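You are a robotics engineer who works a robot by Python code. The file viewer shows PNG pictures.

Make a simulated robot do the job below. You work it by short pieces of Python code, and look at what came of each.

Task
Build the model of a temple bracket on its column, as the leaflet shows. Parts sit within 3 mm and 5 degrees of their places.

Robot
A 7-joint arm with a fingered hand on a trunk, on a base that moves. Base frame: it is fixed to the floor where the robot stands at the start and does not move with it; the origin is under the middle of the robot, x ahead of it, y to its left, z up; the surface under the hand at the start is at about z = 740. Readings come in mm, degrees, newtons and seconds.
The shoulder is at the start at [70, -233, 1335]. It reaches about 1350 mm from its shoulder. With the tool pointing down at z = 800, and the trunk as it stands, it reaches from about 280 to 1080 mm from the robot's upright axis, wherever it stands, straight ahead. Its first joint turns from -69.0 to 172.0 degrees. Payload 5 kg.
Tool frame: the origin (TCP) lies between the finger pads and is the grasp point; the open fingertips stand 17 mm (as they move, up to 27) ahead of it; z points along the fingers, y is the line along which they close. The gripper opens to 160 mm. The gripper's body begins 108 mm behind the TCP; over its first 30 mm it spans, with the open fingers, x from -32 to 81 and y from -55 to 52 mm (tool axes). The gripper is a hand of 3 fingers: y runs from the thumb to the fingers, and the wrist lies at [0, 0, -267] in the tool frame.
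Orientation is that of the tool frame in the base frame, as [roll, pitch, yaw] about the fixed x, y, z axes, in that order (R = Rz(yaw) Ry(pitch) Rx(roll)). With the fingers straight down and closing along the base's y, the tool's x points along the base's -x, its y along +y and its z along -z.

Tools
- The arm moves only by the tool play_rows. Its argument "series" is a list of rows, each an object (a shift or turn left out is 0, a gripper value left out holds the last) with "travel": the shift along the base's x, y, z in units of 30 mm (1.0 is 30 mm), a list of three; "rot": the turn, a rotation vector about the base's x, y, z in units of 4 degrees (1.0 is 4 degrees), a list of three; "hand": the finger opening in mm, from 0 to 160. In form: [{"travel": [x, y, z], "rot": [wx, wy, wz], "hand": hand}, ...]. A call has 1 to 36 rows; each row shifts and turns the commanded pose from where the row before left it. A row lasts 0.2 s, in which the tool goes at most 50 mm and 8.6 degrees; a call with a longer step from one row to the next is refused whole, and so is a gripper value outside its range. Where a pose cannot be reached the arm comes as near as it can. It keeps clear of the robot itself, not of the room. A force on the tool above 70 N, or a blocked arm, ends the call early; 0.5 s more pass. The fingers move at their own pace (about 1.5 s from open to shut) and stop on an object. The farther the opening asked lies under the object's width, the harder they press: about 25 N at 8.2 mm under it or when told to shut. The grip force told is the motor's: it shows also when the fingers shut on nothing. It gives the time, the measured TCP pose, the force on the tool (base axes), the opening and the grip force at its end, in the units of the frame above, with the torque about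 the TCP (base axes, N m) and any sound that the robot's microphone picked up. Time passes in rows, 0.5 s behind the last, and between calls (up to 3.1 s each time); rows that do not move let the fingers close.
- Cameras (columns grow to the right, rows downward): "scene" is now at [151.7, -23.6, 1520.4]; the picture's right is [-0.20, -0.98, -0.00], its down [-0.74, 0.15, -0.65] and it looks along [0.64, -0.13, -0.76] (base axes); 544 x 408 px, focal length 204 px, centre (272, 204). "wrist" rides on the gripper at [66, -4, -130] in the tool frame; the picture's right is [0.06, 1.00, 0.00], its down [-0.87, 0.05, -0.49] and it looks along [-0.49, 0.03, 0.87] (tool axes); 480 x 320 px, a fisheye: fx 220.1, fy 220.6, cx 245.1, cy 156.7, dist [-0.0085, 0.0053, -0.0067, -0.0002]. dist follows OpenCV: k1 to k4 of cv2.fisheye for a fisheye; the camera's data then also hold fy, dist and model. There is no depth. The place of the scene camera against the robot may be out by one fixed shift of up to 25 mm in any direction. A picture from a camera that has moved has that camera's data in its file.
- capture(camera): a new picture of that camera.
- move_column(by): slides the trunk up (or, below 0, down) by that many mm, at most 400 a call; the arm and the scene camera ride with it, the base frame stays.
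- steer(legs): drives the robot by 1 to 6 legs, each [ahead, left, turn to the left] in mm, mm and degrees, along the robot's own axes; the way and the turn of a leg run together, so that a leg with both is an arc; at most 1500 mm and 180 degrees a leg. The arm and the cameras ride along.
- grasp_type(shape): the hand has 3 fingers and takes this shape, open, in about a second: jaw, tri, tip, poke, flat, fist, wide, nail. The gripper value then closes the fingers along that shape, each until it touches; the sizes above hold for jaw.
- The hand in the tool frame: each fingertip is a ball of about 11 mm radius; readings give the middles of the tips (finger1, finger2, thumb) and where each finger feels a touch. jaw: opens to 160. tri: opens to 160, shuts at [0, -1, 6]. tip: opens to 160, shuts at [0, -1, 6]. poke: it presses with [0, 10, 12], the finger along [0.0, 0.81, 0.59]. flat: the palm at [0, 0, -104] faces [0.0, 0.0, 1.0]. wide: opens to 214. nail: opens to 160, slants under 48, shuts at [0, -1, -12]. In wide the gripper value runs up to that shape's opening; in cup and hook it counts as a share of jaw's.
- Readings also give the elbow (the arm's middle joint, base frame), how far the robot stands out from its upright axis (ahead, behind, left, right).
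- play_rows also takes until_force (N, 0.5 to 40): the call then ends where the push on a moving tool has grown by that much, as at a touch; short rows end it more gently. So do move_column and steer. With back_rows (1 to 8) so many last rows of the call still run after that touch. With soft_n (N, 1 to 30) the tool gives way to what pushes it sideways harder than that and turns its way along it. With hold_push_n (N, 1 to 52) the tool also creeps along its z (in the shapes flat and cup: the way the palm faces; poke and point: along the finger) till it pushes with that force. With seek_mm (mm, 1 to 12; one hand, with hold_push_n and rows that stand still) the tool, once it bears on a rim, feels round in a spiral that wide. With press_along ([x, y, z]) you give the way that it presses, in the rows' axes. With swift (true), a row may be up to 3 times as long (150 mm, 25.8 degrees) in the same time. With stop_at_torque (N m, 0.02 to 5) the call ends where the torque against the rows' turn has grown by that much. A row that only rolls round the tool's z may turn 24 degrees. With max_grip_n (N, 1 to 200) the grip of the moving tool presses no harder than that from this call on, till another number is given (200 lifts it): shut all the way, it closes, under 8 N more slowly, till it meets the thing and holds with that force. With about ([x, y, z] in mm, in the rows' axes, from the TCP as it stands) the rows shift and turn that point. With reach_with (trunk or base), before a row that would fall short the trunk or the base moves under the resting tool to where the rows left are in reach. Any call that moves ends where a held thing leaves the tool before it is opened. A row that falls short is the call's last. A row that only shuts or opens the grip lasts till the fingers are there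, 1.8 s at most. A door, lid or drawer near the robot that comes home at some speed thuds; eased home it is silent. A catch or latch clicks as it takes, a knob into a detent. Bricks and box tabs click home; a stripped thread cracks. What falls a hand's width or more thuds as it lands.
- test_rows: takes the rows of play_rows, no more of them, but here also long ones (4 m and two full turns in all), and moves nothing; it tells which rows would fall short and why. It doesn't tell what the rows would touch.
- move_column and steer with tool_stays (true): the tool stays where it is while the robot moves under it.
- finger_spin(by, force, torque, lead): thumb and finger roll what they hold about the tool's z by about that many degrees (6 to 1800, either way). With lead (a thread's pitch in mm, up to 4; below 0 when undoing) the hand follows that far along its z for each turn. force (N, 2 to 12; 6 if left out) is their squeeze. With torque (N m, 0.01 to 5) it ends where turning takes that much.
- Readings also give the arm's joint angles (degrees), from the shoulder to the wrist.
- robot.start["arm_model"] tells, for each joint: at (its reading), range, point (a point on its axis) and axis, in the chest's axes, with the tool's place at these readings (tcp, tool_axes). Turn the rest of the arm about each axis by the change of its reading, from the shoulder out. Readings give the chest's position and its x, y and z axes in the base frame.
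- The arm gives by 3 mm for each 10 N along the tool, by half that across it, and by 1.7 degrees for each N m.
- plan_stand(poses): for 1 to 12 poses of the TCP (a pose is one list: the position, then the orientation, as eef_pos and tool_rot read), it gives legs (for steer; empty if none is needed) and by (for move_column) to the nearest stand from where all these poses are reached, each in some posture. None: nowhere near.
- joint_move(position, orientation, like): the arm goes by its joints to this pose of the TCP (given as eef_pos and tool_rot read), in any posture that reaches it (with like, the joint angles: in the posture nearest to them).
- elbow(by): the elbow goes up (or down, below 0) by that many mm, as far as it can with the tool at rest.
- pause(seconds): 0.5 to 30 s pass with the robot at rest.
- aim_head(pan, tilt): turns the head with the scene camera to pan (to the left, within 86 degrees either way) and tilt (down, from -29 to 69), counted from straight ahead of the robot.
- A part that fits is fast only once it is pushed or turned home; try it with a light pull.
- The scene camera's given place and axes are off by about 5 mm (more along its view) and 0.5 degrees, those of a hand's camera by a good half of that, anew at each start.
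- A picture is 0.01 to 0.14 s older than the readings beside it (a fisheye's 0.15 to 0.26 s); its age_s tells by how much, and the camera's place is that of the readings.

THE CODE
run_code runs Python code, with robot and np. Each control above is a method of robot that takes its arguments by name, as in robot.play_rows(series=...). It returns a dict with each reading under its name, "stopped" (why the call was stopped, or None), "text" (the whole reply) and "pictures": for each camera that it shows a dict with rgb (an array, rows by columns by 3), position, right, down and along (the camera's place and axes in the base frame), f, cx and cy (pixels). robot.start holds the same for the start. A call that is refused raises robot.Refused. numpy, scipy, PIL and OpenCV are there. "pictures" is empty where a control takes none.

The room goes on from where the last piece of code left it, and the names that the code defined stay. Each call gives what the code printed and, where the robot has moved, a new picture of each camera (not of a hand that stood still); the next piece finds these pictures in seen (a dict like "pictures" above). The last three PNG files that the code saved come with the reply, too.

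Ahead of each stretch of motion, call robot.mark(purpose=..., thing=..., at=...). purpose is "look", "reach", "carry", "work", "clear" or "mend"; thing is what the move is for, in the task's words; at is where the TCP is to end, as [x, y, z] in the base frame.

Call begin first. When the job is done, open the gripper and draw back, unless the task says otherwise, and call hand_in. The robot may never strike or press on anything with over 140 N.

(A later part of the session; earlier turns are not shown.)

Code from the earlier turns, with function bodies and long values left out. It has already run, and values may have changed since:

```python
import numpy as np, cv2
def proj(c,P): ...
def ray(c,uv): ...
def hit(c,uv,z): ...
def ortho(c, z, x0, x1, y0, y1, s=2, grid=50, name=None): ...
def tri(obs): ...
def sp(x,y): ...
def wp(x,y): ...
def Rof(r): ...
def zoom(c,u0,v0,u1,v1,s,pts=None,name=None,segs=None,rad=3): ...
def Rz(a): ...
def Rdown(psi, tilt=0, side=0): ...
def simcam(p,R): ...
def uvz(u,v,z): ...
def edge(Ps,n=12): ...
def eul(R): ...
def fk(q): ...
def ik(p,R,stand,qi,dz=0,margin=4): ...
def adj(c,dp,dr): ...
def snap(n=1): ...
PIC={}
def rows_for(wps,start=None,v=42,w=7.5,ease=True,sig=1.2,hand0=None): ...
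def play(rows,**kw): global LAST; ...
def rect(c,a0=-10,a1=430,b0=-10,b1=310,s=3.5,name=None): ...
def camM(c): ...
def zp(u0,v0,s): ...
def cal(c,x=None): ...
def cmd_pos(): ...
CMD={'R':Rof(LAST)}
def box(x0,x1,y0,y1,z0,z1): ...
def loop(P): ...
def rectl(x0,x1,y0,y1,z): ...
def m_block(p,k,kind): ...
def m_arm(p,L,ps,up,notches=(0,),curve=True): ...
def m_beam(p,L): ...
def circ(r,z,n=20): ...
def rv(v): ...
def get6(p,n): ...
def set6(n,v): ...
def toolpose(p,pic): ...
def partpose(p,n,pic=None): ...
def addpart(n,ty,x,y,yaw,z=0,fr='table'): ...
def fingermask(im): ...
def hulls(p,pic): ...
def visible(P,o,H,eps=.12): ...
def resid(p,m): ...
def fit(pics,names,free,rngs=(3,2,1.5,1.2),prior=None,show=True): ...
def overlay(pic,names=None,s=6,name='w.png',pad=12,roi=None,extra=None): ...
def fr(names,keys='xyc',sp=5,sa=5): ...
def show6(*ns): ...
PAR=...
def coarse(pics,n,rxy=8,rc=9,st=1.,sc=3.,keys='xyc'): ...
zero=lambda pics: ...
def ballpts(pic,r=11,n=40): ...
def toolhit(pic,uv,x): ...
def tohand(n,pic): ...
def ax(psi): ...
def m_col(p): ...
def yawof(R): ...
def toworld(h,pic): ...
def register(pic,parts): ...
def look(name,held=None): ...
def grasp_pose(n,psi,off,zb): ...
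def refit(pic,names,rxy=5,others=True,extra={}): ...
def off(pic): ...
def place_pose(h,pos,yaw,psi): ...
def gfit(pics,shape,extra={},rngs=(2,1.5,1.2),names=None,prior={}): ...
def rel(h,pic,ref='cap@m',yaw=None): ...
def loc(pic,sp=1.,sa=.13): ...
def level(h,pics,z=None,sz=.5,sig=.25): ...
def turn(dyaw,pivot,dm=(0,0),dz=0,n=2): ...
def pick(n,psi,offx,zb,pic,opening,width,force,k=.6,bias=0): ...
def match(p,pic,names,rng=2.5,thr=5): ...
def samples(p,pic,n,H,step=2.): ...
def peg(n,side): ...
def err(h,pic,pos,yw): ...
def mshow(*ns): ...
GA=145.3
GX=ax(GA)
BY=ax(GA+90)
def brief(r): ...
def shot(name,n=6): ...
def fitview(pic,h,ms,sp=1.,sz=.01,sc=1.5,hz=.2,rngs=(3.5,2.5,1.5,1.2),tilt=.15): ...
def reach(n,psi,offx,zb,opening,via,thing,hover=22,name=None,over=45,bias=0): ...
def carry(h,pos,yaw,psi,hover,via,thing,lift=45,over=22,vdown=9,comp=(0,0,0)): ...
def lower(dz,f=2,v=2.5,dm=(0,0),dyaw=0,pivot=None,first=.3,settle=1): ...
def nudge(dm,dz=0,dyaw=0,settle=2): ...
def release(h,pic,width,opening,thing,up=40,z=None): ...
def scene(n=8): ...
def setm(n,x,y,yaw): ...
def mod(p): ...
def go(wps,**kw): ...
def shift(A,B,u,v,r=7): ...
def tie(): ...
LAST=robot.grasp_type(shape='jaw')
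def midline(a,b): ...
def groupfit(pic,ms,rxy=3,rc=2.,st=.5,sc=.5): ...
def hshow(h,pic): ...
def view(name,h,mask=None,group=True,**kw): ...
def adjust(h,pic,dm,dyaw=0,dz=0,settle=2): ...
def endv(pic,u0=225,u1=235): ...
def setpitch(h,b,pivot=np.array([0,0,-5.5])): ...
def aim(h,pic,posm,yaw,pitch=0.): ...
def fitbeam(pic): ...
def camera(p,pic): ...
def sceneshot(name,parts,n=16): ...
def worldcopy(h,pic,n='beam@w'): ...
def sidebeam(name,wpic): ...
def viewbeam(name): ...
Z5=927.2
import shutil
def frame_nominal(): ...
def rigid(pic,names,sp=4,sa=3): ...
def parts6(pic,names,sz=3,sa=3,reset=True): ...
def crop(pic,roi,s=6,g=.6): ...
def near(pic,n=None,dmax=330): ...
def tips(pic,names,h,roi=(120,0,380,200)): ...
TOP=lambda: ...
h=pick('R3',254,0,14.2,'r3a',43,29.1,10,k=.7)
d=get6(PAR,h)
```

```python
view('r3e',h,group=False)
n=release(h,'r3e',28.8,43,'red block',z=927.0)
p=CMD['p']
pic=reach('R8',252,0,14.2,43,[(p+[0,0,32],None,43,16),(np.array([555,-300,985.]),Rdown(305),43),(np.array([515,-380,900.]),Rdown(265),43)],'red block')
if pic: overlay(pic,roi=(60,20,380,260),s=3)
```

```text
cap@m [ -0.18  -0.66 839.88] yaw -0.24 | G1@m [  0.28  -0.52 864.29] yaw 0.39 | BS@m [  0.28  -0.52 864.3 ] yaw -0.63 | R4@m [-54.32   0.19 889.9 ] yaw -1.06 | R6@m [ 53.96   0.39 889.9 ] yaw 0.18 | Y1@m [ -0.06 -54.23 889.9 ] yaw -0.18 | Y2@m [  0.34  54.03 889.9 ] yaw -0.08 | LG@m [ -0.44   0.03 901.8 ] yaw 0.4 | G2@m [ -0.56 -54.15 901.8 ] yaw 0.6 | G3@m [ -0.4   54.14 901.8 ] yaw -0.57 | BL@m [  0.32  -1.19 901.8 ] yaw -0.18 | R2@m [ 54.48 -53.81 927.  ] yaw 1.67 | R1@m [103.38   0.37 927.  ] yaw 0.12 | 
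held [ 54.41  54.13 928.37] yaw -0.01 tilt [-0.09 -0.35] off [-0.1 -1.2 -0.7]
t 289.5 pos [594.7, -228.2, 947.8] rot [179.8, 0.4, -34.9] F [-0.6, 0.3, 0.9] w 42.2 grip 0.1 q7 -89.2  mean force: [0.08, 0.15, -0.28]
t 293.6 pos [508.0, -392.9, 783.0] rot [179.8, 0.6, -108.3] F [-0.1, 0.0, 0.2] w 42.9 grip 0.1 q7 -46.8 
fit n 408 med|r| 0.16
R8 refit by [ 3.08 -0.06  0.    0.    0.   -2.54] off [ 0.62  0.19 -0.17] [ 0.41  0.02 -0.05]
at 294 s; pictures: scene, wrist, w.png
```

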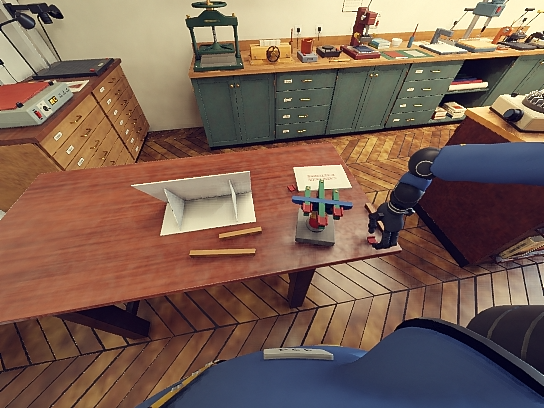

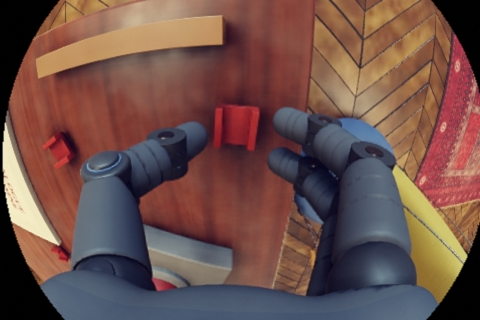

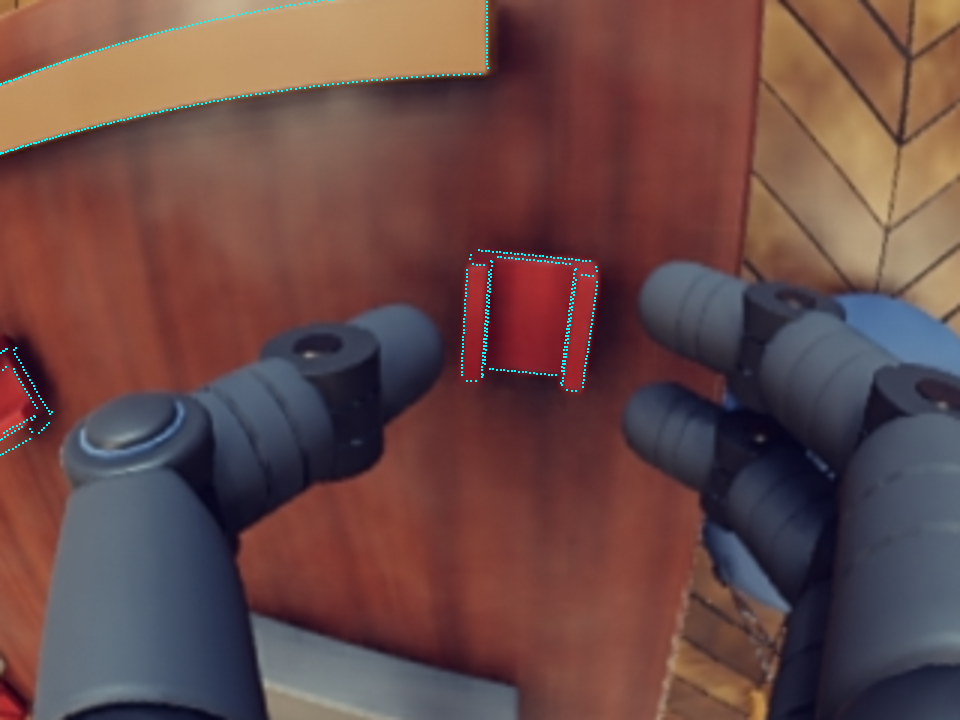

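```python
coarse(['r8a'],'R7',14,21,1.,3.); fit(['r8a'],['R7'],fr(['R7']),rngs=(2.5,1.5,1.2)); show6('R7'); show6('W2')
overlay('r8a',roi=(10,100,130,280),s=5); shutil.copy('w.png','w2.png')
h=pick('R8',250,0,14.2,'r8a',43,29.1,10,k=.7)
d=get6(PAR,h)
if 28<LAST['width']<30.5 and abs(d[0])<2 and abs((d[5]+90)%180-90)<3:
    pos,yw=peg('G3@m',-GX); pos[2]=Z5
    pp,Rp=place_pose(h,pos,yw,145)
    robot.mark(purpose="carry",thing="red block",at=pp.round().tolist())
    r=go([(CMD['p']+[0,0,45],None,None,20),(np.array([530,-400,900.]),Rdown(225),None),(np.array([600,-370,1000.]),Rdown(180),None),(pp+[0,0,62],Rp,None),(pp+[0,0,48],Rp,None,10)],settle=1)
    if r and not r['stopped']:
        view('r8c',h); pos,yw=peg('G3@m',-GX); pos[2]=Z5; e,dy=err(h,'r8c',pos,yw); overlay('r8c',roi=(190,20,400,180),s=5)
```

```text
fit n 81 med|r| 0.15
R7 [ 707.89 -425.97    0.      0.      0.      4.84]
W2 [ 585.96 -489.79    0.      0.      0.    -14.81]
t 294.8 pos [509.5, -393.0, 760.9] rot [179.6, 0.4, -110.9] F [0.1, 0.0, 0.3] w 42.9 grip 0.1 q7 -44.3 
t 295.9 pos [509.4, -392.9, 760.7] rot [179.6, 0.4, -110.9] F [-0.1, 0.2, -0.1] w 29.0 grip 9.9 q7 -44.3  mean force: [0.07, -0.21, 0.4] touch: [[15.6, 16.6, 5.1], [-13.9, 16.0, 5.9], [0.4, -16.0, 4.2]]
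moved by grip [-0.95  0.06  0.    0.    0.   -0.59] off [ 0.3  1.3 -1.5]
R8@h [  1.49   0.23 -18.61   0.37  -0.38 179.49]
t 300.5 pos [686.0, -289.3, 992.6] rot [179.6, 0.2, 144.7] F [-0.2, -0.5, -0.3] w 28.8 grip 9.9 q7 80.0  touch: [[15.5, 16.6, 6.1], [-14.1, 15.7, 5.9], [-0.3, -16.2, 5.6]]
group [0. 0.] 0.0
cap@m [ -0.16  -0.39 839.88] yaw -0.21 | G1@m [  0.24  -0.41 864.29] yaw 0.44 | BS@m [  0.24  -0.41 864.3 ] yaw -0.49 | R4@m [-54.33  -0.12 889.9 ] yaw -1.15 | R6@m [ 53.95   0.11 889.9 ] yaw 0.27 | Y1@m [  0.01 -54.25 889.9 ] yaw -0.26 | Y2@m [  0.08  53.92 889.9 ] yaw -0.08 | LG@m [ -0.55   0.14 901.8 ] yaw 0.37 | G2@m [ -0.73 -54.21 901.8 ] yaw 0.59 | G3@m [ -0.38  54.14 901.8 ] yaw -0.5 | BL@m [  0.3  -1.6 901.8] yaw -0.31 | R2@m [ 54.22 -53.77 927.  ] yaw 1.67 | R3@m [ 54.74  54.21 927.  ] yaw 0.07 | 
held [-53.43  52.73 973.38] yaw -0.65 tilt [0.42 0.55] off [ 1.5 -1.4 -1.8]
to go (model axes) [ -1.05   1.88 -46.18] yaw 0.14 tilt [0.42 0.55] off [ 1.5 -1.4 -1.8]
at 300 s; pictures: scene, wrist, w2.png, w.png
```

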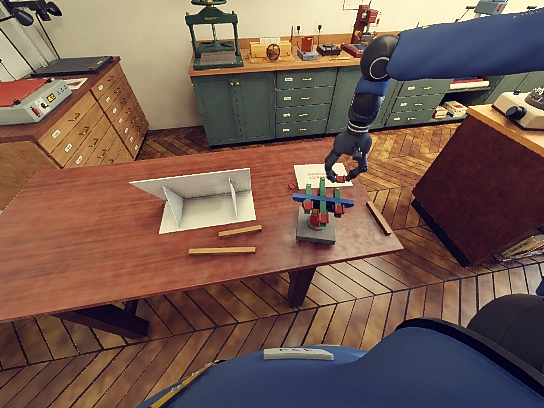

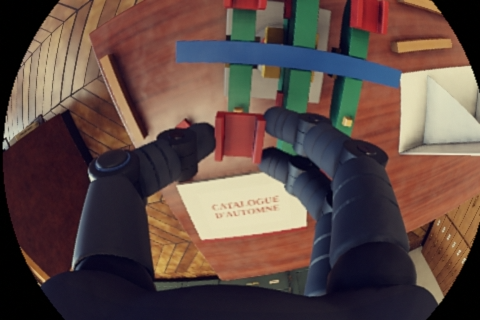

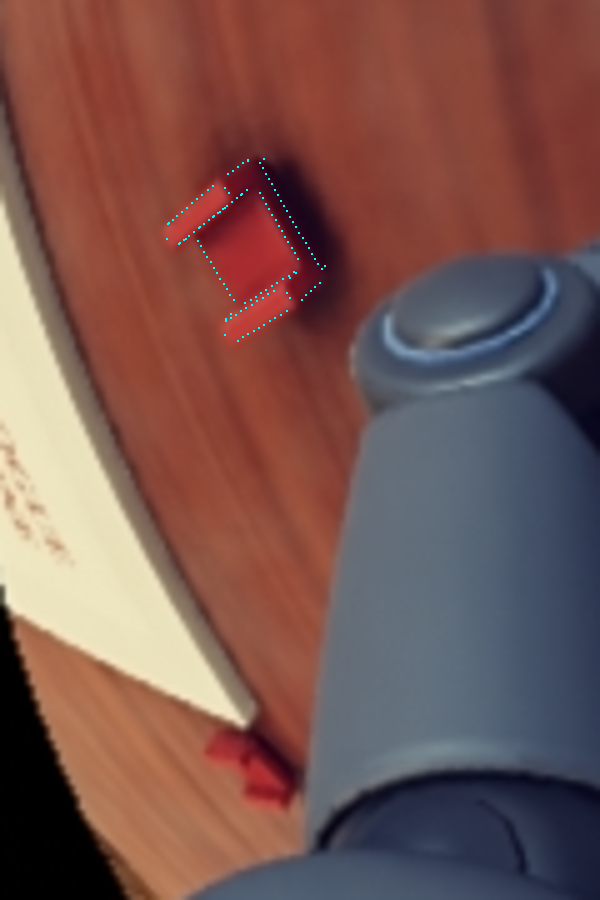

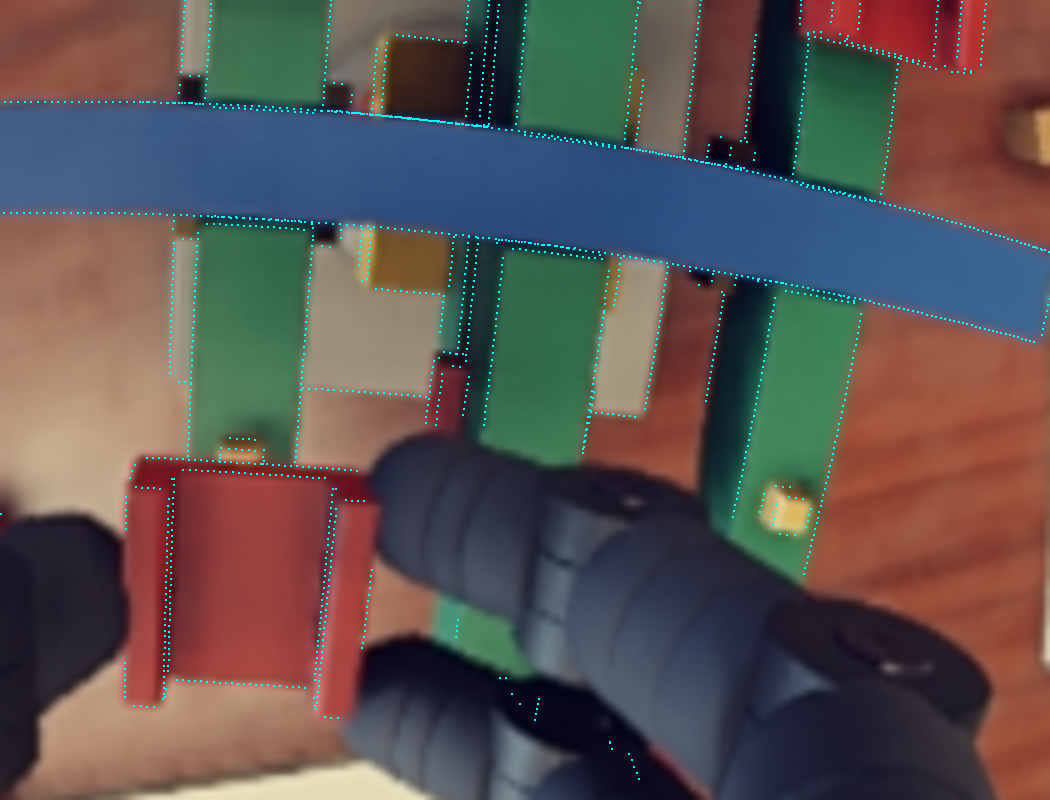

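```python
dm=np.array([-1.3,1.9])
r=go([(CMD['p']+Rz(GA)@np.r_[dm,-26],None,None,16),(CMD['p']+Rz(GA)@np.r_[dm,-38.2],None,None,6)],ease=False,settle=2)
view('r8d',h,group=False); pos,yw=peg('G3@m',-GX); pos[2]=Z5; e,dy=err(h,'r8d',pos-.3*GX,yw); tips('r8d',TOP(),h,roi=(140,0,420,200))
```

```text
t 301.9 pos [686.0, -293.4, 955.9] rot [179.5, 0.2, 144.7] F [-0.1, 0.1, -0.7] w 28.8 grip 10.2 q7 79.2  mean force: [0.1, -0.32, -0.35] touch: [[14.7, 16.1, 5.7], [-14.8, 16.8, 6.6], [-0.1, -16.2, 4.7]]
cap@m [ -0.    -0.67 839.88] yaw -0.01 | G1@m [  0.24  -0.59 864.29] yaw 0.45 | BS@m [  0.24  -0.59 864.3 ] yaw -0.49 | R4@m [-54.41  -0.03 889.9 ] yaw -1.02 | R6@m [ 53.99   0.33 889.9 ] yaw 0.18 | Y1@m [ -0.1  -54.53 889.9 ] yaw -0.19 | Y2@m [  0.13  54.04 889.9 ] yaw -0.19 | LG@m [ -0.52  -0.08 901.8 ] yaw 0.32 | G2@m [ -0.85 -54.51 901.8 ] yaw 0.71 | G3@m [ -0.38  54.08 901.8 ] yaw -0.45 | BL@m [  0.22  -2.08 901.8 ] yaw -0.28 | R2@m [ 54.29 -54.16 927.  ] yaw 1.8 | R3@m [ 54.74  54.21 927.  ] yaw 0.07 | 
held [-56.36  54.95 935.91] yaw -0.62 tilt [0.42 0.43] off [-0.  -1.1 -1.1]
to go (model axes) [ 1.58 -0.45 -8.71] yaw 0.17 tilt [0.42 0.43] off [-0.  -1.1 -1.1]
  LG@m [ -0.4    0.19 903.02] yaw 0.35 leans [-0.61  0.15]
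  G2@m [ -0.89 -53.78 903.29] yaw 0.64 leans [-0.22 -0.15]
  G3@m [ -0.34  54.08 901.94] yaw -0.54 leans [0.01 0.14]
  BL@m [  0.23  -2.73 902.13] yaw -0.38 leans [-0.36 -0.2 ]
  R2@m [ 54.06 -53.78 928.18] yaw 1.85 leans [-0.67 -0.22]
  R3@m [ 54.74  54.21 927.  ] yaw 0.07 leans [0. 0.]
held [-56.44  55.11 936.26] yaw -0.71 tilt [0.29 0.45] off [-0.2 -0.9 -0.8]
at 302 s; pictures: scene, wrist, w.png
```

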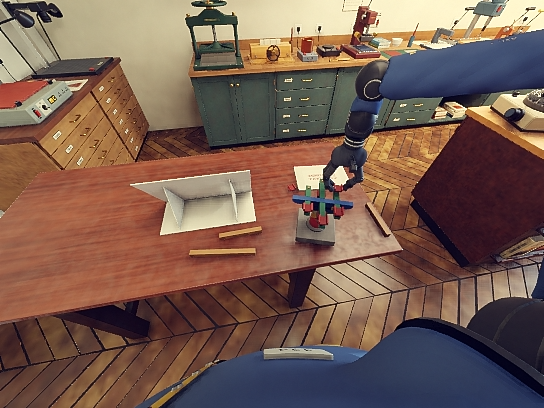

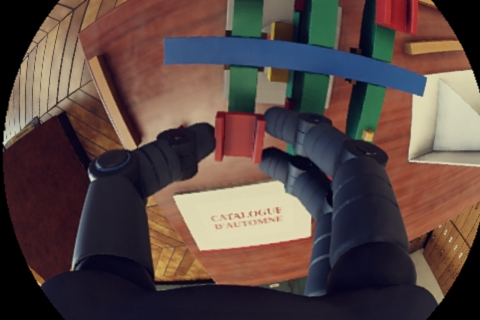

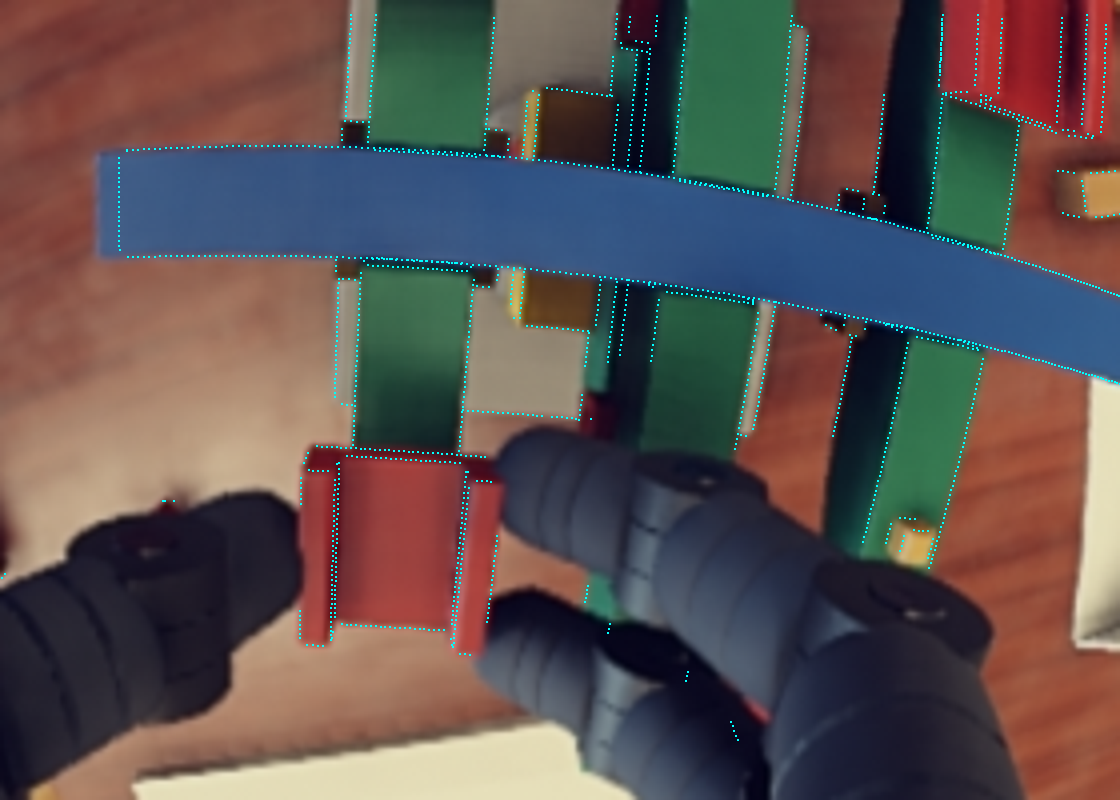

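```python
r=lower(1.8,1.3,1.8,dm=(1.6,-.35),first=0.9,settle=2)
view('r8e',h,group=False); e,dy=err(h,'r8e',pos-.3*GX,yw)
if np.abs(e[:2]).max()<.45:
    r=lower(3.4,1.3,1.7,first=0,settle=2); tips('r8f',TOP(),h,roi=(140,0,420,200))
```

```text
t 302.9 pos [685.8, -291.1, 954.0] rot [179.5, 0.2, 144.7] F [0.1, -1.2, -0.2] w 28.8 grip 10.0 q7 79.3  mean force: [0.37, 0.08, 0.45] touch: [[15.2, 16.2, 5.5], [-14.0, 15.6, 6.6], [0.2, -16.1, 5.1]]
cap@m [  0.06  -0.78 839.88] yaw 0.19 | G1@m [  0.3   -0.69 864.29] yaw 0.35 | BS@m [  0.3   -0.69 864.3 ] yaw -0.4 | R4@m [-54.41  -0.13 889.9 ] yaw -1.05 | R6@m [ 54.15   0.33 889.9 ] yaw 0.09 | Y1@m [ -0.06 -54.56 889.9 ] yaw -0.24 | Y2@m [  0.03  53.97 889.9 ] yaw -0.15 | LG@m [ -0.51  -0.19 901.8 ] yaw 0.25 | G2@m [ -0.9  -54.68 901.8 ] yaw 0.65 | G3@m [ -0.39  54.1  901.8 ] yaw -0.51 | BL@m [  0.2   -2.42 901.8 ] yaw -0.35 | R2@m [ 54.24 -54.39 927.  ] yaw 2.04 | R3@m [ 54.74  54.21 927.  ] yaw 0.07 | 
held [-54.31  54.66 935.21] yaw -0.6 tilt [0.39 0.43] off [ 0.4 -1.  -0. ]
to go (model axes) [-0.46 -0.16 -8.01] yaw 0.15 tilt [0.39 0.43] off [ 0.4 -1.  -0. ]
at 303 s; pictures: scene, wrist
```

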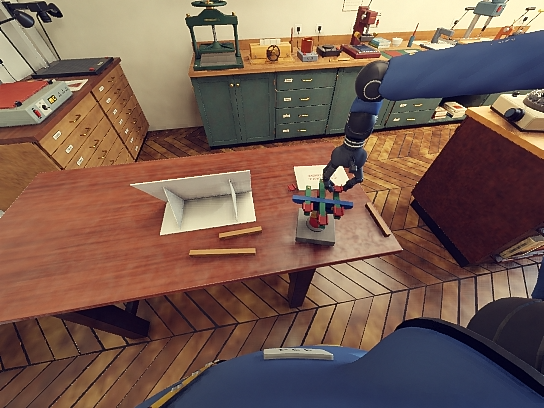

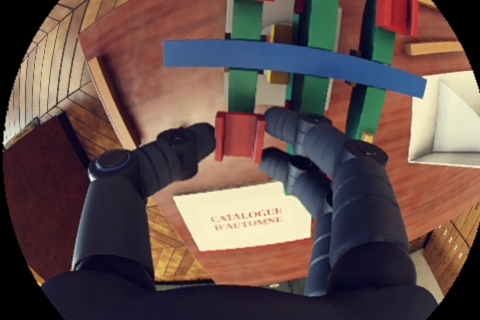

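```python
r=lower(4.3,1.3,1.5,dm=(-.35,-.1),first=0.5,settle=2); tips('r8f',TOP(),h,roi=(140,0,420,200))
```

```text
t 304.3 pos [686.6, -290.4, 949.6] rot [179.5, 0.2, 144.7] F [0.1, 0.0, -0.4] w 29.3 grip 10.3 q7 79.3  mean force: [-0.03, -0.12, 0.01] touch: [[15.3, 16.0, 5.9], [-14.1, 16.3, 5.7], [0.3, -15.5, 4.7]]
  LG@m [ -0.43   0.14 903.07] yaw 0.39 leans [-0.46 -0.06]
  G2@m [ -0.79 -53.9  903.24] yaw 0.51 leans [-0.05 -0.25]
  G3@m [ -0.65  54.06 900.94] yaw 0.04 leans [-0.89 -0.25]
  BL@m [  0.17  -3.2  901.95] yaw -0.32 leans [-0.4  -0.24]
  R2@m [ 54.06 -54.06 927.86] yaw 2.03 leans [-0.34 -0.56]
  R3@m [ 54.74  54.21 927.  ] yaw 0.07 leans [0. 0.]
held [-54.65  53.51 930.54] yaw -0.66 tilt [0.29 0.42] off [ 0.4 -2.1 -0.4]
at 304 s; pictures: scene, wrist, w.png
```

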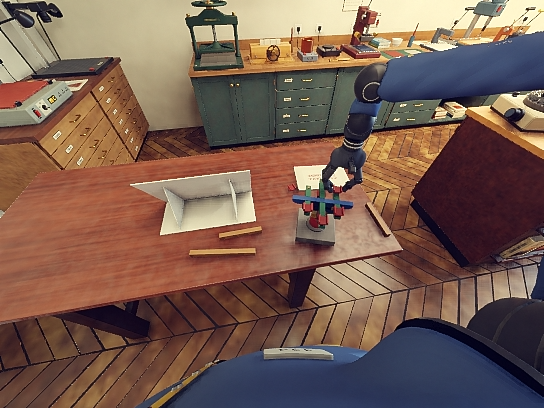

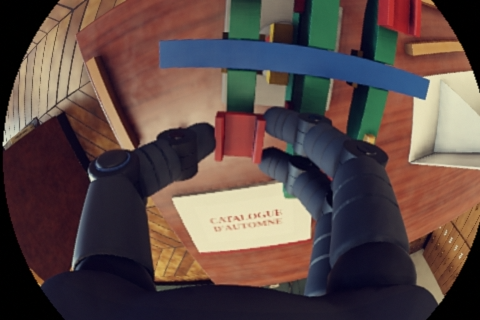

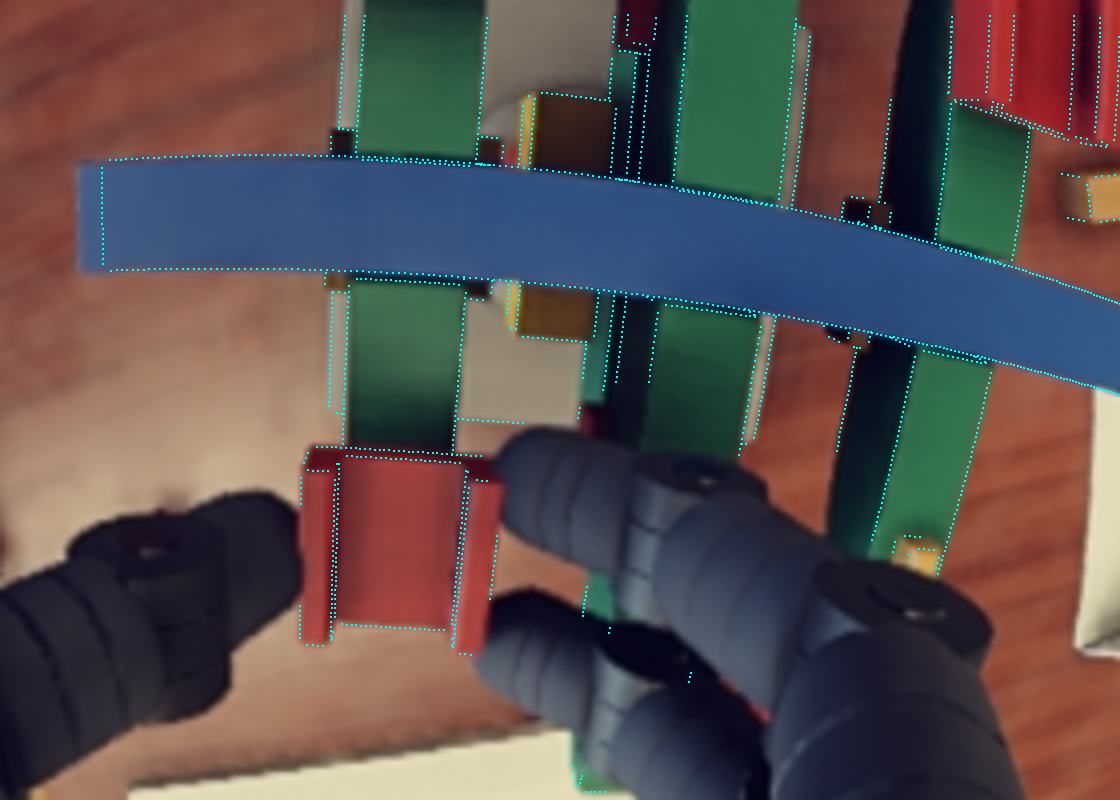

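```python
r=lower(2.7,1.3,1.4,dm=(0,.4),first=0.3,settle=2); tips('r8g',TOP(),h,roi=(140,0,420,200))
```

```text
t 305.5 pos [685.4, -290.2, 947.6] rot [179.5, 0.2, 144.7] F [-1.0, -0.9, 0.1] w 29.3 grip 10.1 q7 79.3  mean force: [0.11, -0.39, 0.85] touch: [[14.4, 16.0, 5.6], [-13.7, 16.0, 6.0], [0.1, -16.2, 4.8]]
  LG@m [ -0.59  -0.03 902.81] yaw 0.35 leans [-0.2   0.14]
  G2@m [ -0.95 -53.75 903.46] yaw 0.42 leans [ 0.13 -0.18]
  G3@m [ -0.8   54.15 903.25] yaw -0.43 leans [0.78 0.03]
  BL@m [  0.15  -3.04 902.03] yaw -0.3 leans [-0.11 -0.19]
  R2@m [ 54.21 -53.93 928.37] yaw 1.99 leans [-1.53 -0.21]
  R3@m [ 54.74  54.21 927.  ] yaw 0.07 leans [0. 0.]
held [-54.2   54.26 928.35] yaw -0.66 tilt [0.34 0.42] off [ 0.8 -1.7  0.1]
at 306 s; pictures: scene, wrist, w.png
```

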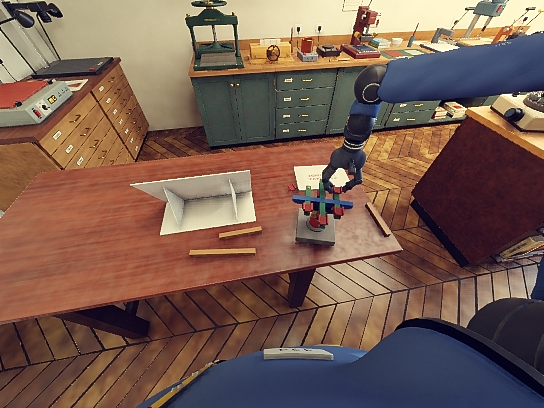

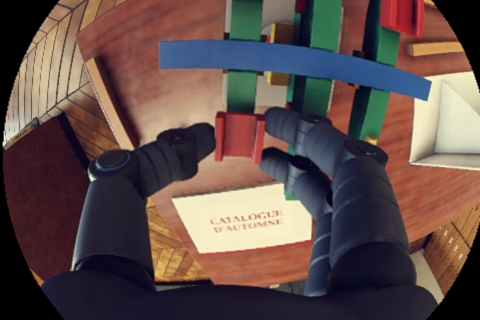

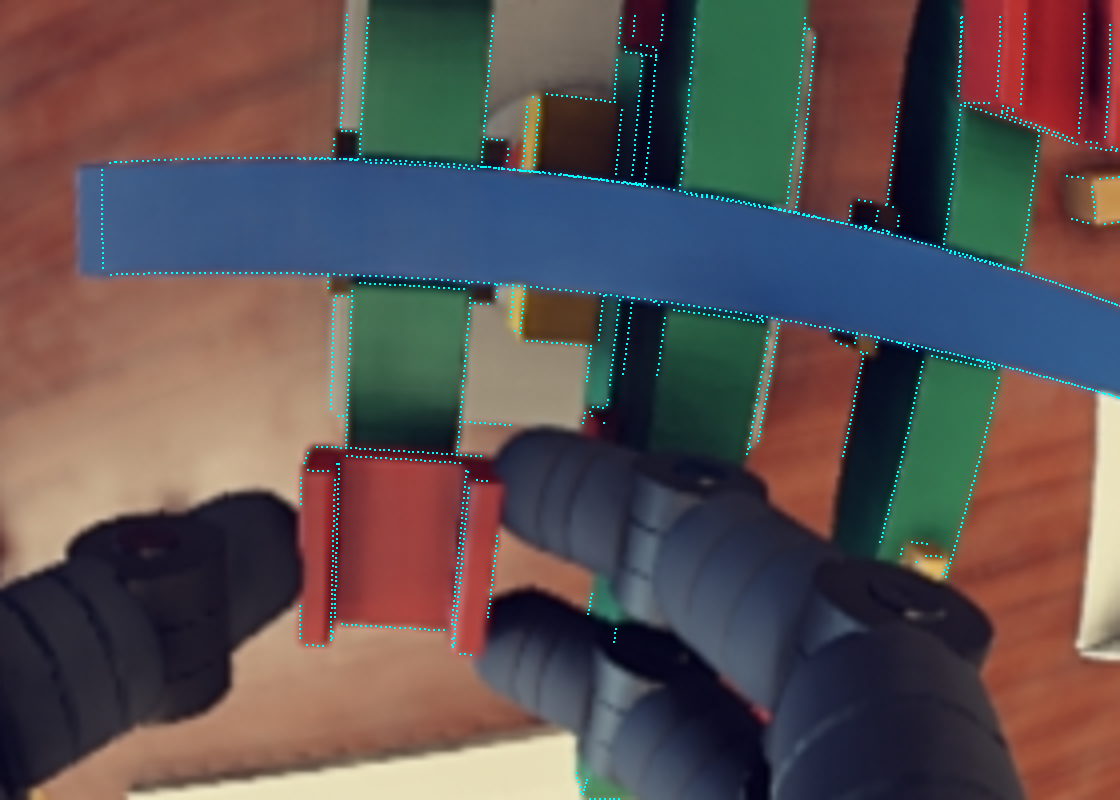

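```python
setm('BL@m',.2,-.3,-.3)
view('r8g',h,group=False)
n=release(h,'r8g',29.1,43,'red block',z=927.0)
p=CMD['p']
pic=reach('R7',185,0,14.2,43,[(p+[0,0,32],None,43,16),(np.array([700,-385,988.]),Rdown(165),43),(np.array([708,-430,925.]),Rdown(183),43)],'red block')
if pic: overlay(pic,roi=(60,20,380,260),s=3)
```

```text
cap@m [  0.1   -0.92 839.88] yaw 0.18 | G1@m [  0.29  -0.83 864.29] yaw 0.37 | BS@m [  0.29  -0.83 864.3 ] yaw -0.22 | R4@m [-54.24  -0.03 889.9 ] yaw -1.07 | R6@m [ 54.16   0.26 889.9 ] yaw 0.09 | Y1@m [ -0.04 -54.65 889.9 ] yaw -0.32 | Y2@m [  0.04  53.77 889.9 ] yaw -0.29 | LG@m [ -0.63  -0.36 901.8 ] yaw 0.32 | G2@m [ -0.94 -54.77 901.8 ] yaw 0.62 | G3@m [ -0.41  53.96 901.8 ] yaw -0.4 | BL@m [  0.22  -0.77 901.8 ] yaw -0.25 | R2@m [ 54.24 -54.6  927.  ] yaw 1.98 | R3@m [ 54.74  54.21 927.  ] yaw 0.07 | 
held [-54.24  54.03 928.01] yaw -0.66 tilt [0.42 0.36] off [ 0.9 -2.  -0.2]
t 307.1 pos [685.4, -290.2, 947.4] rot [179.5, 0.2, 144.7] F [-0.4, 0.0, -0.1] w 43.0 grip 0.1 q7 79.3  mean force: [0.03, -0.06, 0.34]
t 310.6 pos [707.9, -424.8, 782.9] rot [179.7, 0.3, -175.4] F [0.0, 0.4, 0.3] w 43.0 grip 0.1 q7 18.8 
fit n 330 med|r| 0.17
R7 refit by [0.57 0.07 0.   0.   0.   1.27] off [ 0.1   1.04 -0.59] [ 0.13 -0.15 -0.25]
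at 311 s; pictures: scene, wrist, w.png
```

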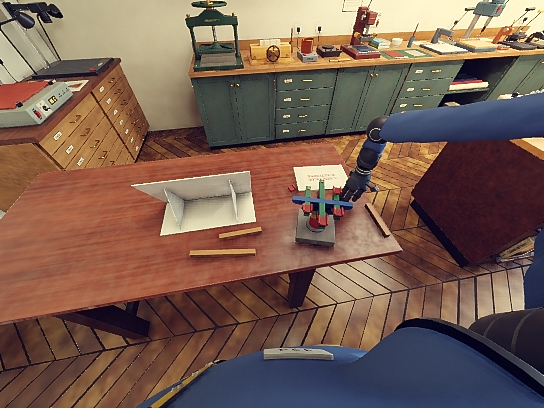

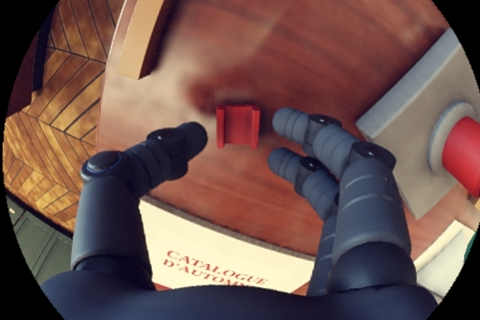

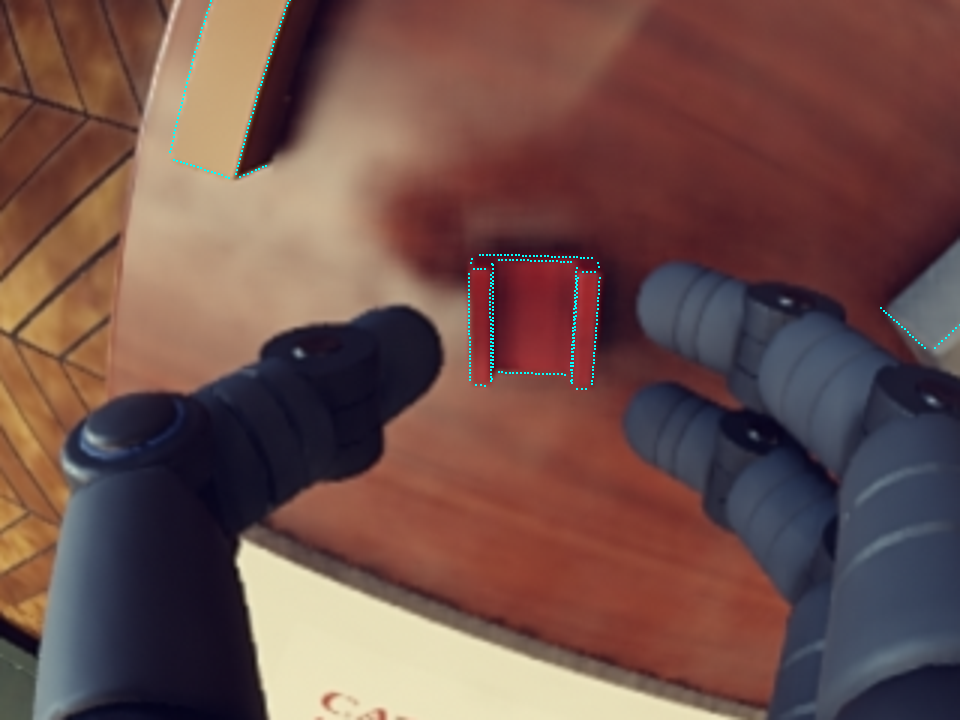

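```python
h=pick('R7',185,0,14.2,'r7a',43,29.1,10,k=.7)
d=get6(PAR,h)
if 28<LAST['width']<30.5 and abs(d[0])<2.3 and abs((d[5]+90)%180-90)<3:
    pos,yw=peg('LG@m',-GX); pos[2]=Z5
    pp,Rp=place_pose(h,pos,yw,145); pp=pp+Rz(GA)@np.array([-.4,1.3,0])
    robot.mark(purpose="carry",thing="red block",at=pp.round().tolist())
    r=go([(CMD['p']+[0,0,45],None,None,20),(np.array([718,-425,915.]),Rdown(178),None),(np.array([738,-375,998.]),Rdown(160),None),(pp+[0,0,62],Rp,None),(pp+[0,0,48],Rp,None,10)],settle=1)
    if r and not r['stopped']:
        view('r7c',h); pos,yw=peg('LG@m',-GX); pos[2]=Z5; e,dy=err(h,'r7c',pos,yw); overlay('r7c',roi=(140,10,350,170),s=5)
```

```text
t 312.5 pos [707.9, -426.4, 761.8] rot [179.6, 0.3, -174.1] F [-0.4, -1.0, 0.9] w 43.0 grip 0.0 q7 16.9 
t 313.5 pos [708.2, -426.1, 761.9] rot [179.6, 0.3, -174.1] F [0.7, -0.4, 0.1] w 29.9 grip 10.3 q7 16.9  mean force: [-0.26, 0.32, 0.07] touch: [[14.1, 16.0, 6.4], [-15.1, 16.1, 6.0], [-0.1, -15.8, 3.9]]
moved by grip [-0.47 -0.02  0.    0.    0.   -0.35] off [ 0.3  0.5 -0.4]
R7@h [  0.76   0.35 -20.04   0.37  -0.22 179.81]
t 316.6 pos [757.5, -272.6, 996.1] rot [179.8, 0.1, 145.4] F [-0.1, 0.0, 0.0] w 29.8 grip 10.1 q7 78.6  touch: [[15.4, 15.4, 6.7], [-15.2, 16.3, 6.1], [-0.4, -16.4, 3.8]]
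group [0. 0.] 0.0
cap@m [ -0.41  -1.63 839.88] yaw 0.23 | G1@m [ -0.01  -1.62 864.29] yaw 0.37 | BS@m [ -0.01  -1.62 864.3 ] yaw -0.31 | R4@m [-54.19  -1.54 889.9 ] yaw -0.48 | R6@m [ 54.06  -0.53 889.9 ] yaw 0.09 | Y1@m [ -0.24 -55.38 889.9 ] yaw -0.3 | Y2@m [  0.15  53.08 889.9 ] yaw -0.25 | LG@m [ -0.84  -1.03 901.8 ] yaw 0.31 | G2@m [ -0.73 -55.55 901.8 ] yaw 0.39 | G3@m [ -0.67  53.33 901.8 ] yaw -0.42 | BL@m [  0.08  -1.86 901.8 ] yaw -0.18 | R8@m [-54.24  53.7  927.  ] yaw -0.68 | 
held [-104.33   -3.9   977.43] yaw -0.0 tilt [ 0.05 -0.04] off [-0.7 -2.7  2.3]
to go (model axes) [  1.49   2.31 -50.23] yaw 0.32 tilt [ 0.05 -0.04] off [-0.7 -2.7  2.3]
at 317 s; pictures: scene, wrist, w.png
```

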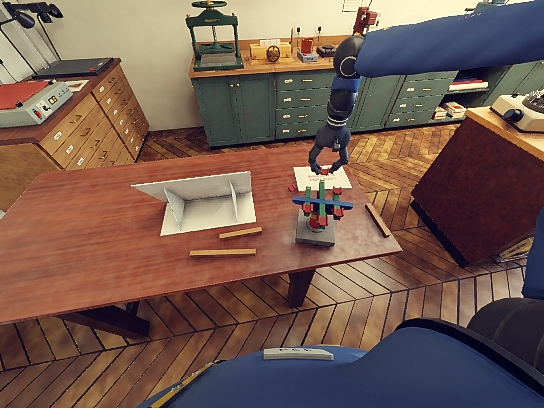

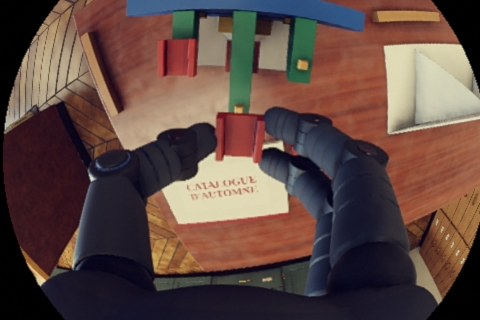

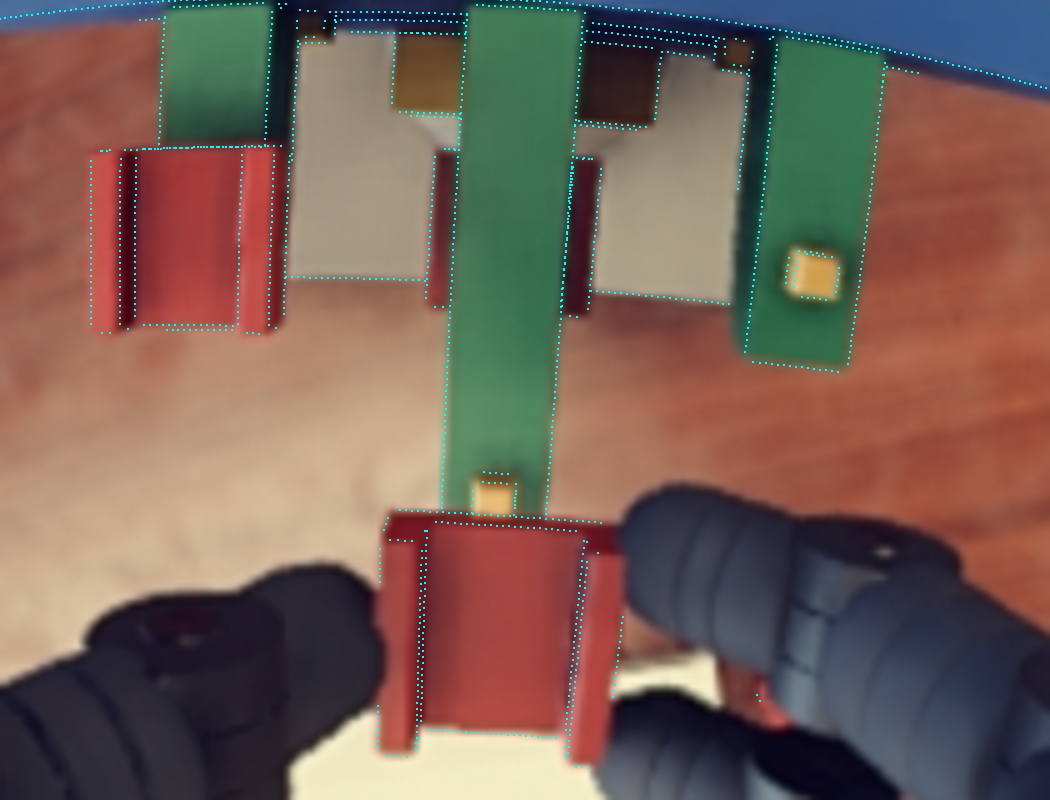

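```python
def pegedge(pic,side,gx0,by0,zt=932.7):
    c=camera(PAR,pic); im=PIC[pic]['rgb'].astype(np.float32); C0=np.r_[get6(PAR,'COL')[:2],0]
    def samp(g,b):
        P=C0+np.stack([g,b,np.full_like(g,zt)],-1)@Rz(GA).T; uv=proj(c,P).astype(np.float32)
        return cv2.remap(im,uv[...,0],uv[...,1],cv2.INTER_CUBIC)
    s=np.arange(-9,9.01,.1); w=np.arange(-2,2.1,.5)
    A=samp(*(np.meshgrid(gx0+side*s,by0+w))).mean(0)[:,0]; d=np.gradient(cv2.GaussianBlur(A[None],(0,0),3)[0])
    i=np.argmax(d[:80]); j=100+np.argmin(d[100:])
    B=samp(*[x.T for x in np.meshgrid(gx0-side*(1.5+w*.4),by0+s)]).mean(0)[:,0]; e=np.gradient(cv2.GaussianBlur(B[None],(0,0),3)[0])
    print(pic,'near edge',round(gx0+side*s[i],2),'far',round(gx0+side*s[j],2),'sides',round(by0+s[np.argmax(e)],2),round(by0+s[np.argmin(e)],2),'mid',round(by0+(s[np.argmax(e)]+s[np.argmin(e)])/2,2))
pegedge('r1c',1,102,1.2); pegedge('r1c',1,54.1,54.7); pegedge('r8c',-1,-54.4,54.6); pegedge('r7c',-1,-102.5,-1.6); pegedge('r7c',-1,-54.6,-55.9)
```

```text
r1c near edge 96.5 far 103.4 sides -3.3 4.5 mid 0.6
r1c near edge 50.2 far 58.3 sides 50.2 57.6 mid 53.9
r8c near edge -51.2 far -57.7 sides 50.8 58.3 mid 54.55
r7c near edge -99.8 far -105.4 sides -5.0 2.5 mid -1.25
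r7c near edge -50.4 far -58.9 sides -60.3 -50.3 mid -55.3
at 317 s; pictures: none, as the robot has not moved
```

```python
dm=np.array([.8,2.3])
r=go([(CMD['p']+Rz(GA)@np.r_[dm,-27],Rz(.3)@CMD['R'],None,16),(CMD['p']+Rz(GA)@np.r_[dm,-40.3],None,None,6)],ease=False,settle=2)
view('r7d',h,group=False); pos,yw=peg('LG@m',-GX); pos[2]=Z5; e,dy=err(h,'r7d',pos-.2*GX+.15*BY,yw); tips('r7d',TOP(),h,roi=(110,0,390,200))
```

```text
t 317.9 pos [755.5, -274.1, 954.6] rot [179.8, 0.1, 145.4] F [-0.1, 0.5, 0.3] w 29.8 grip 9.9 q7 78.0  mean force: [-0.03, -0.1, -0.12] touch: [[15.7, 15.4, 5.9], [-15.1, 16.4, 6.2], [0.4, -16.0, 3.4]]
cap@m [ -0.56  -1.57 839.88] yaw 0.61 | G1@m [ -0.07  -1.62 864.29] yaw 0.37 | BS@m [ -0.07  -1.62 864.3 ] yaw -0.44 | R4@m [-54.26  -1.59 889.9 ] yaw 0.02 | Y1@m [ -0.38 -55.49 889.9 ] yaw -0.2 | Y2@m [  0.07  53.01 889.9 ] yaw -0.27 | LG@m [ -0.82  -0.87 901.8 ] yaw 0.39 | G2@m [ -0.34 -55.55 901.8 ] yaw 0.34 | G3@m [ -0.69  53.54 901.8 ] yaw -0.3 | BL@m [  0.05  -2.3  901.8 ] yaw -0.22 | R8@m [-54.28  53.93 927.  ] yaw -0.89 | 
held [-103.61   -1.25  934.5 ] yaw 0.18 tilt [-0.05  0.01] off [-0.7 -2.2 -0.3]
to go (model axes) [ 0.59 -0.16 -7.3 ] yaw 0.21 tilt [-0.05  0.01] off [-0.7 -2.2 -0.3]
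  LG@m [ -0.63  -0.9  901.75] yaw 0.34 leans [-0.13  0.09]
  G2@m [ -0.63 -55.73 901.55] yaw 0.05 leans [ 0.74 -0.27]
  G3@m [ -0.32  53.66 900.77] yaw -0.3 leans [0.03 0.99]
  BL@m [ -0.63  -2.19 906.  ] yaw -0.03 leans [ 0.09 -1.37]
  R8@m [-54.23  53.21 928.89] yaw -1.2 leans [0.68 1.21]
held [-103.57   -1.11  935.09] yaw 0.1 tilt [0.   0.11] off [-0.7 -2.   0.3]
at 318 s; pictures: scene, wrist, w.png
```

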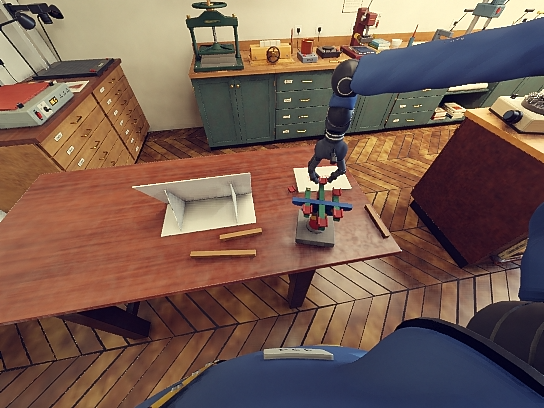

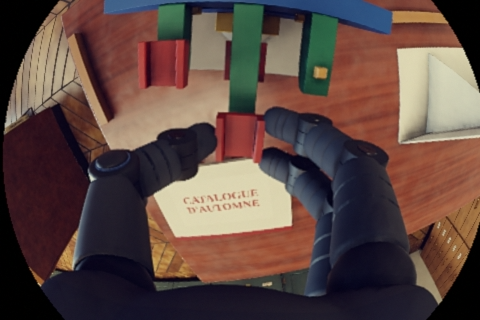

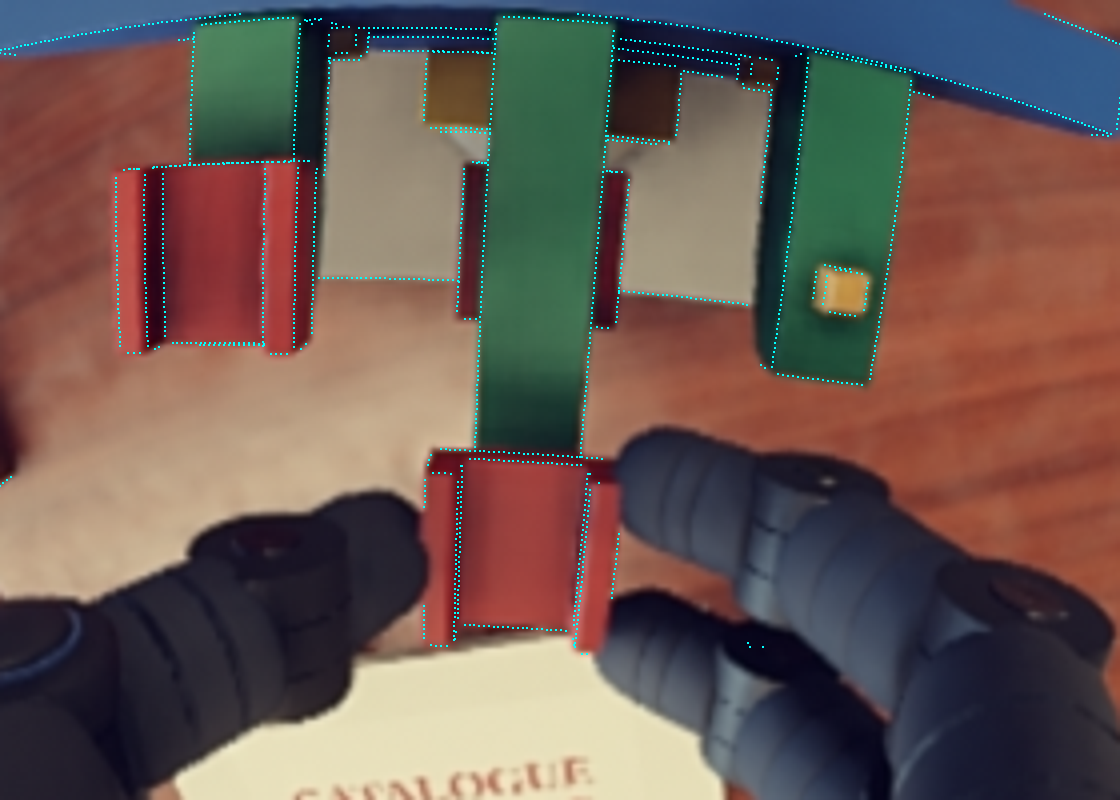

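```python
r=lower(3.8,1.3,1.5,dm=(.55,0),first=0.2,settle=2); tips('r7e',TOP(),h,roi=(110,0,390,200))
```

```text
t 319.3 pos [754.0, -272.6, 953.5] rot [179.8, 0.1, 145.4] F [0.2, 0.6, -0.2] w 29.8 grip 10.0 q7 78.1 stopped in row 4: the force on the tool changed by as much a touch: [[14.6, 16.3, 5.4], [-14.1, 15.5, 6.6], [1.1, -16.2, 3.5]]
   cmd now [ 754.3 -273.9  953.4]
  LG@m [ -0.49  -1.05 900.47] yaw -0.07 leans [ 0.23 -0.68]
  G2@m [ -0.43 -55.82 901.28] yaw 0.3 leans [ 0.05 -0.42]
  G3@m [ -0.28  53.52 900.34] yaw -0.17 leans [-0.16  0.71]
  BL@m [ -0.61  -2.38 905.44] yaw -0.03 leans [ 0.34 -1.41]
  R8@m [-54.14  52.57 929.07] yaw -0.71 leans [0.87 1.35]
held [-102.58   -1.71  933.84] yaw 0.16 tilt [0.14 0.09] off [ 0.2 -2.8  0.6]
at 319 s; pictures: scene, wrist, w.png
```

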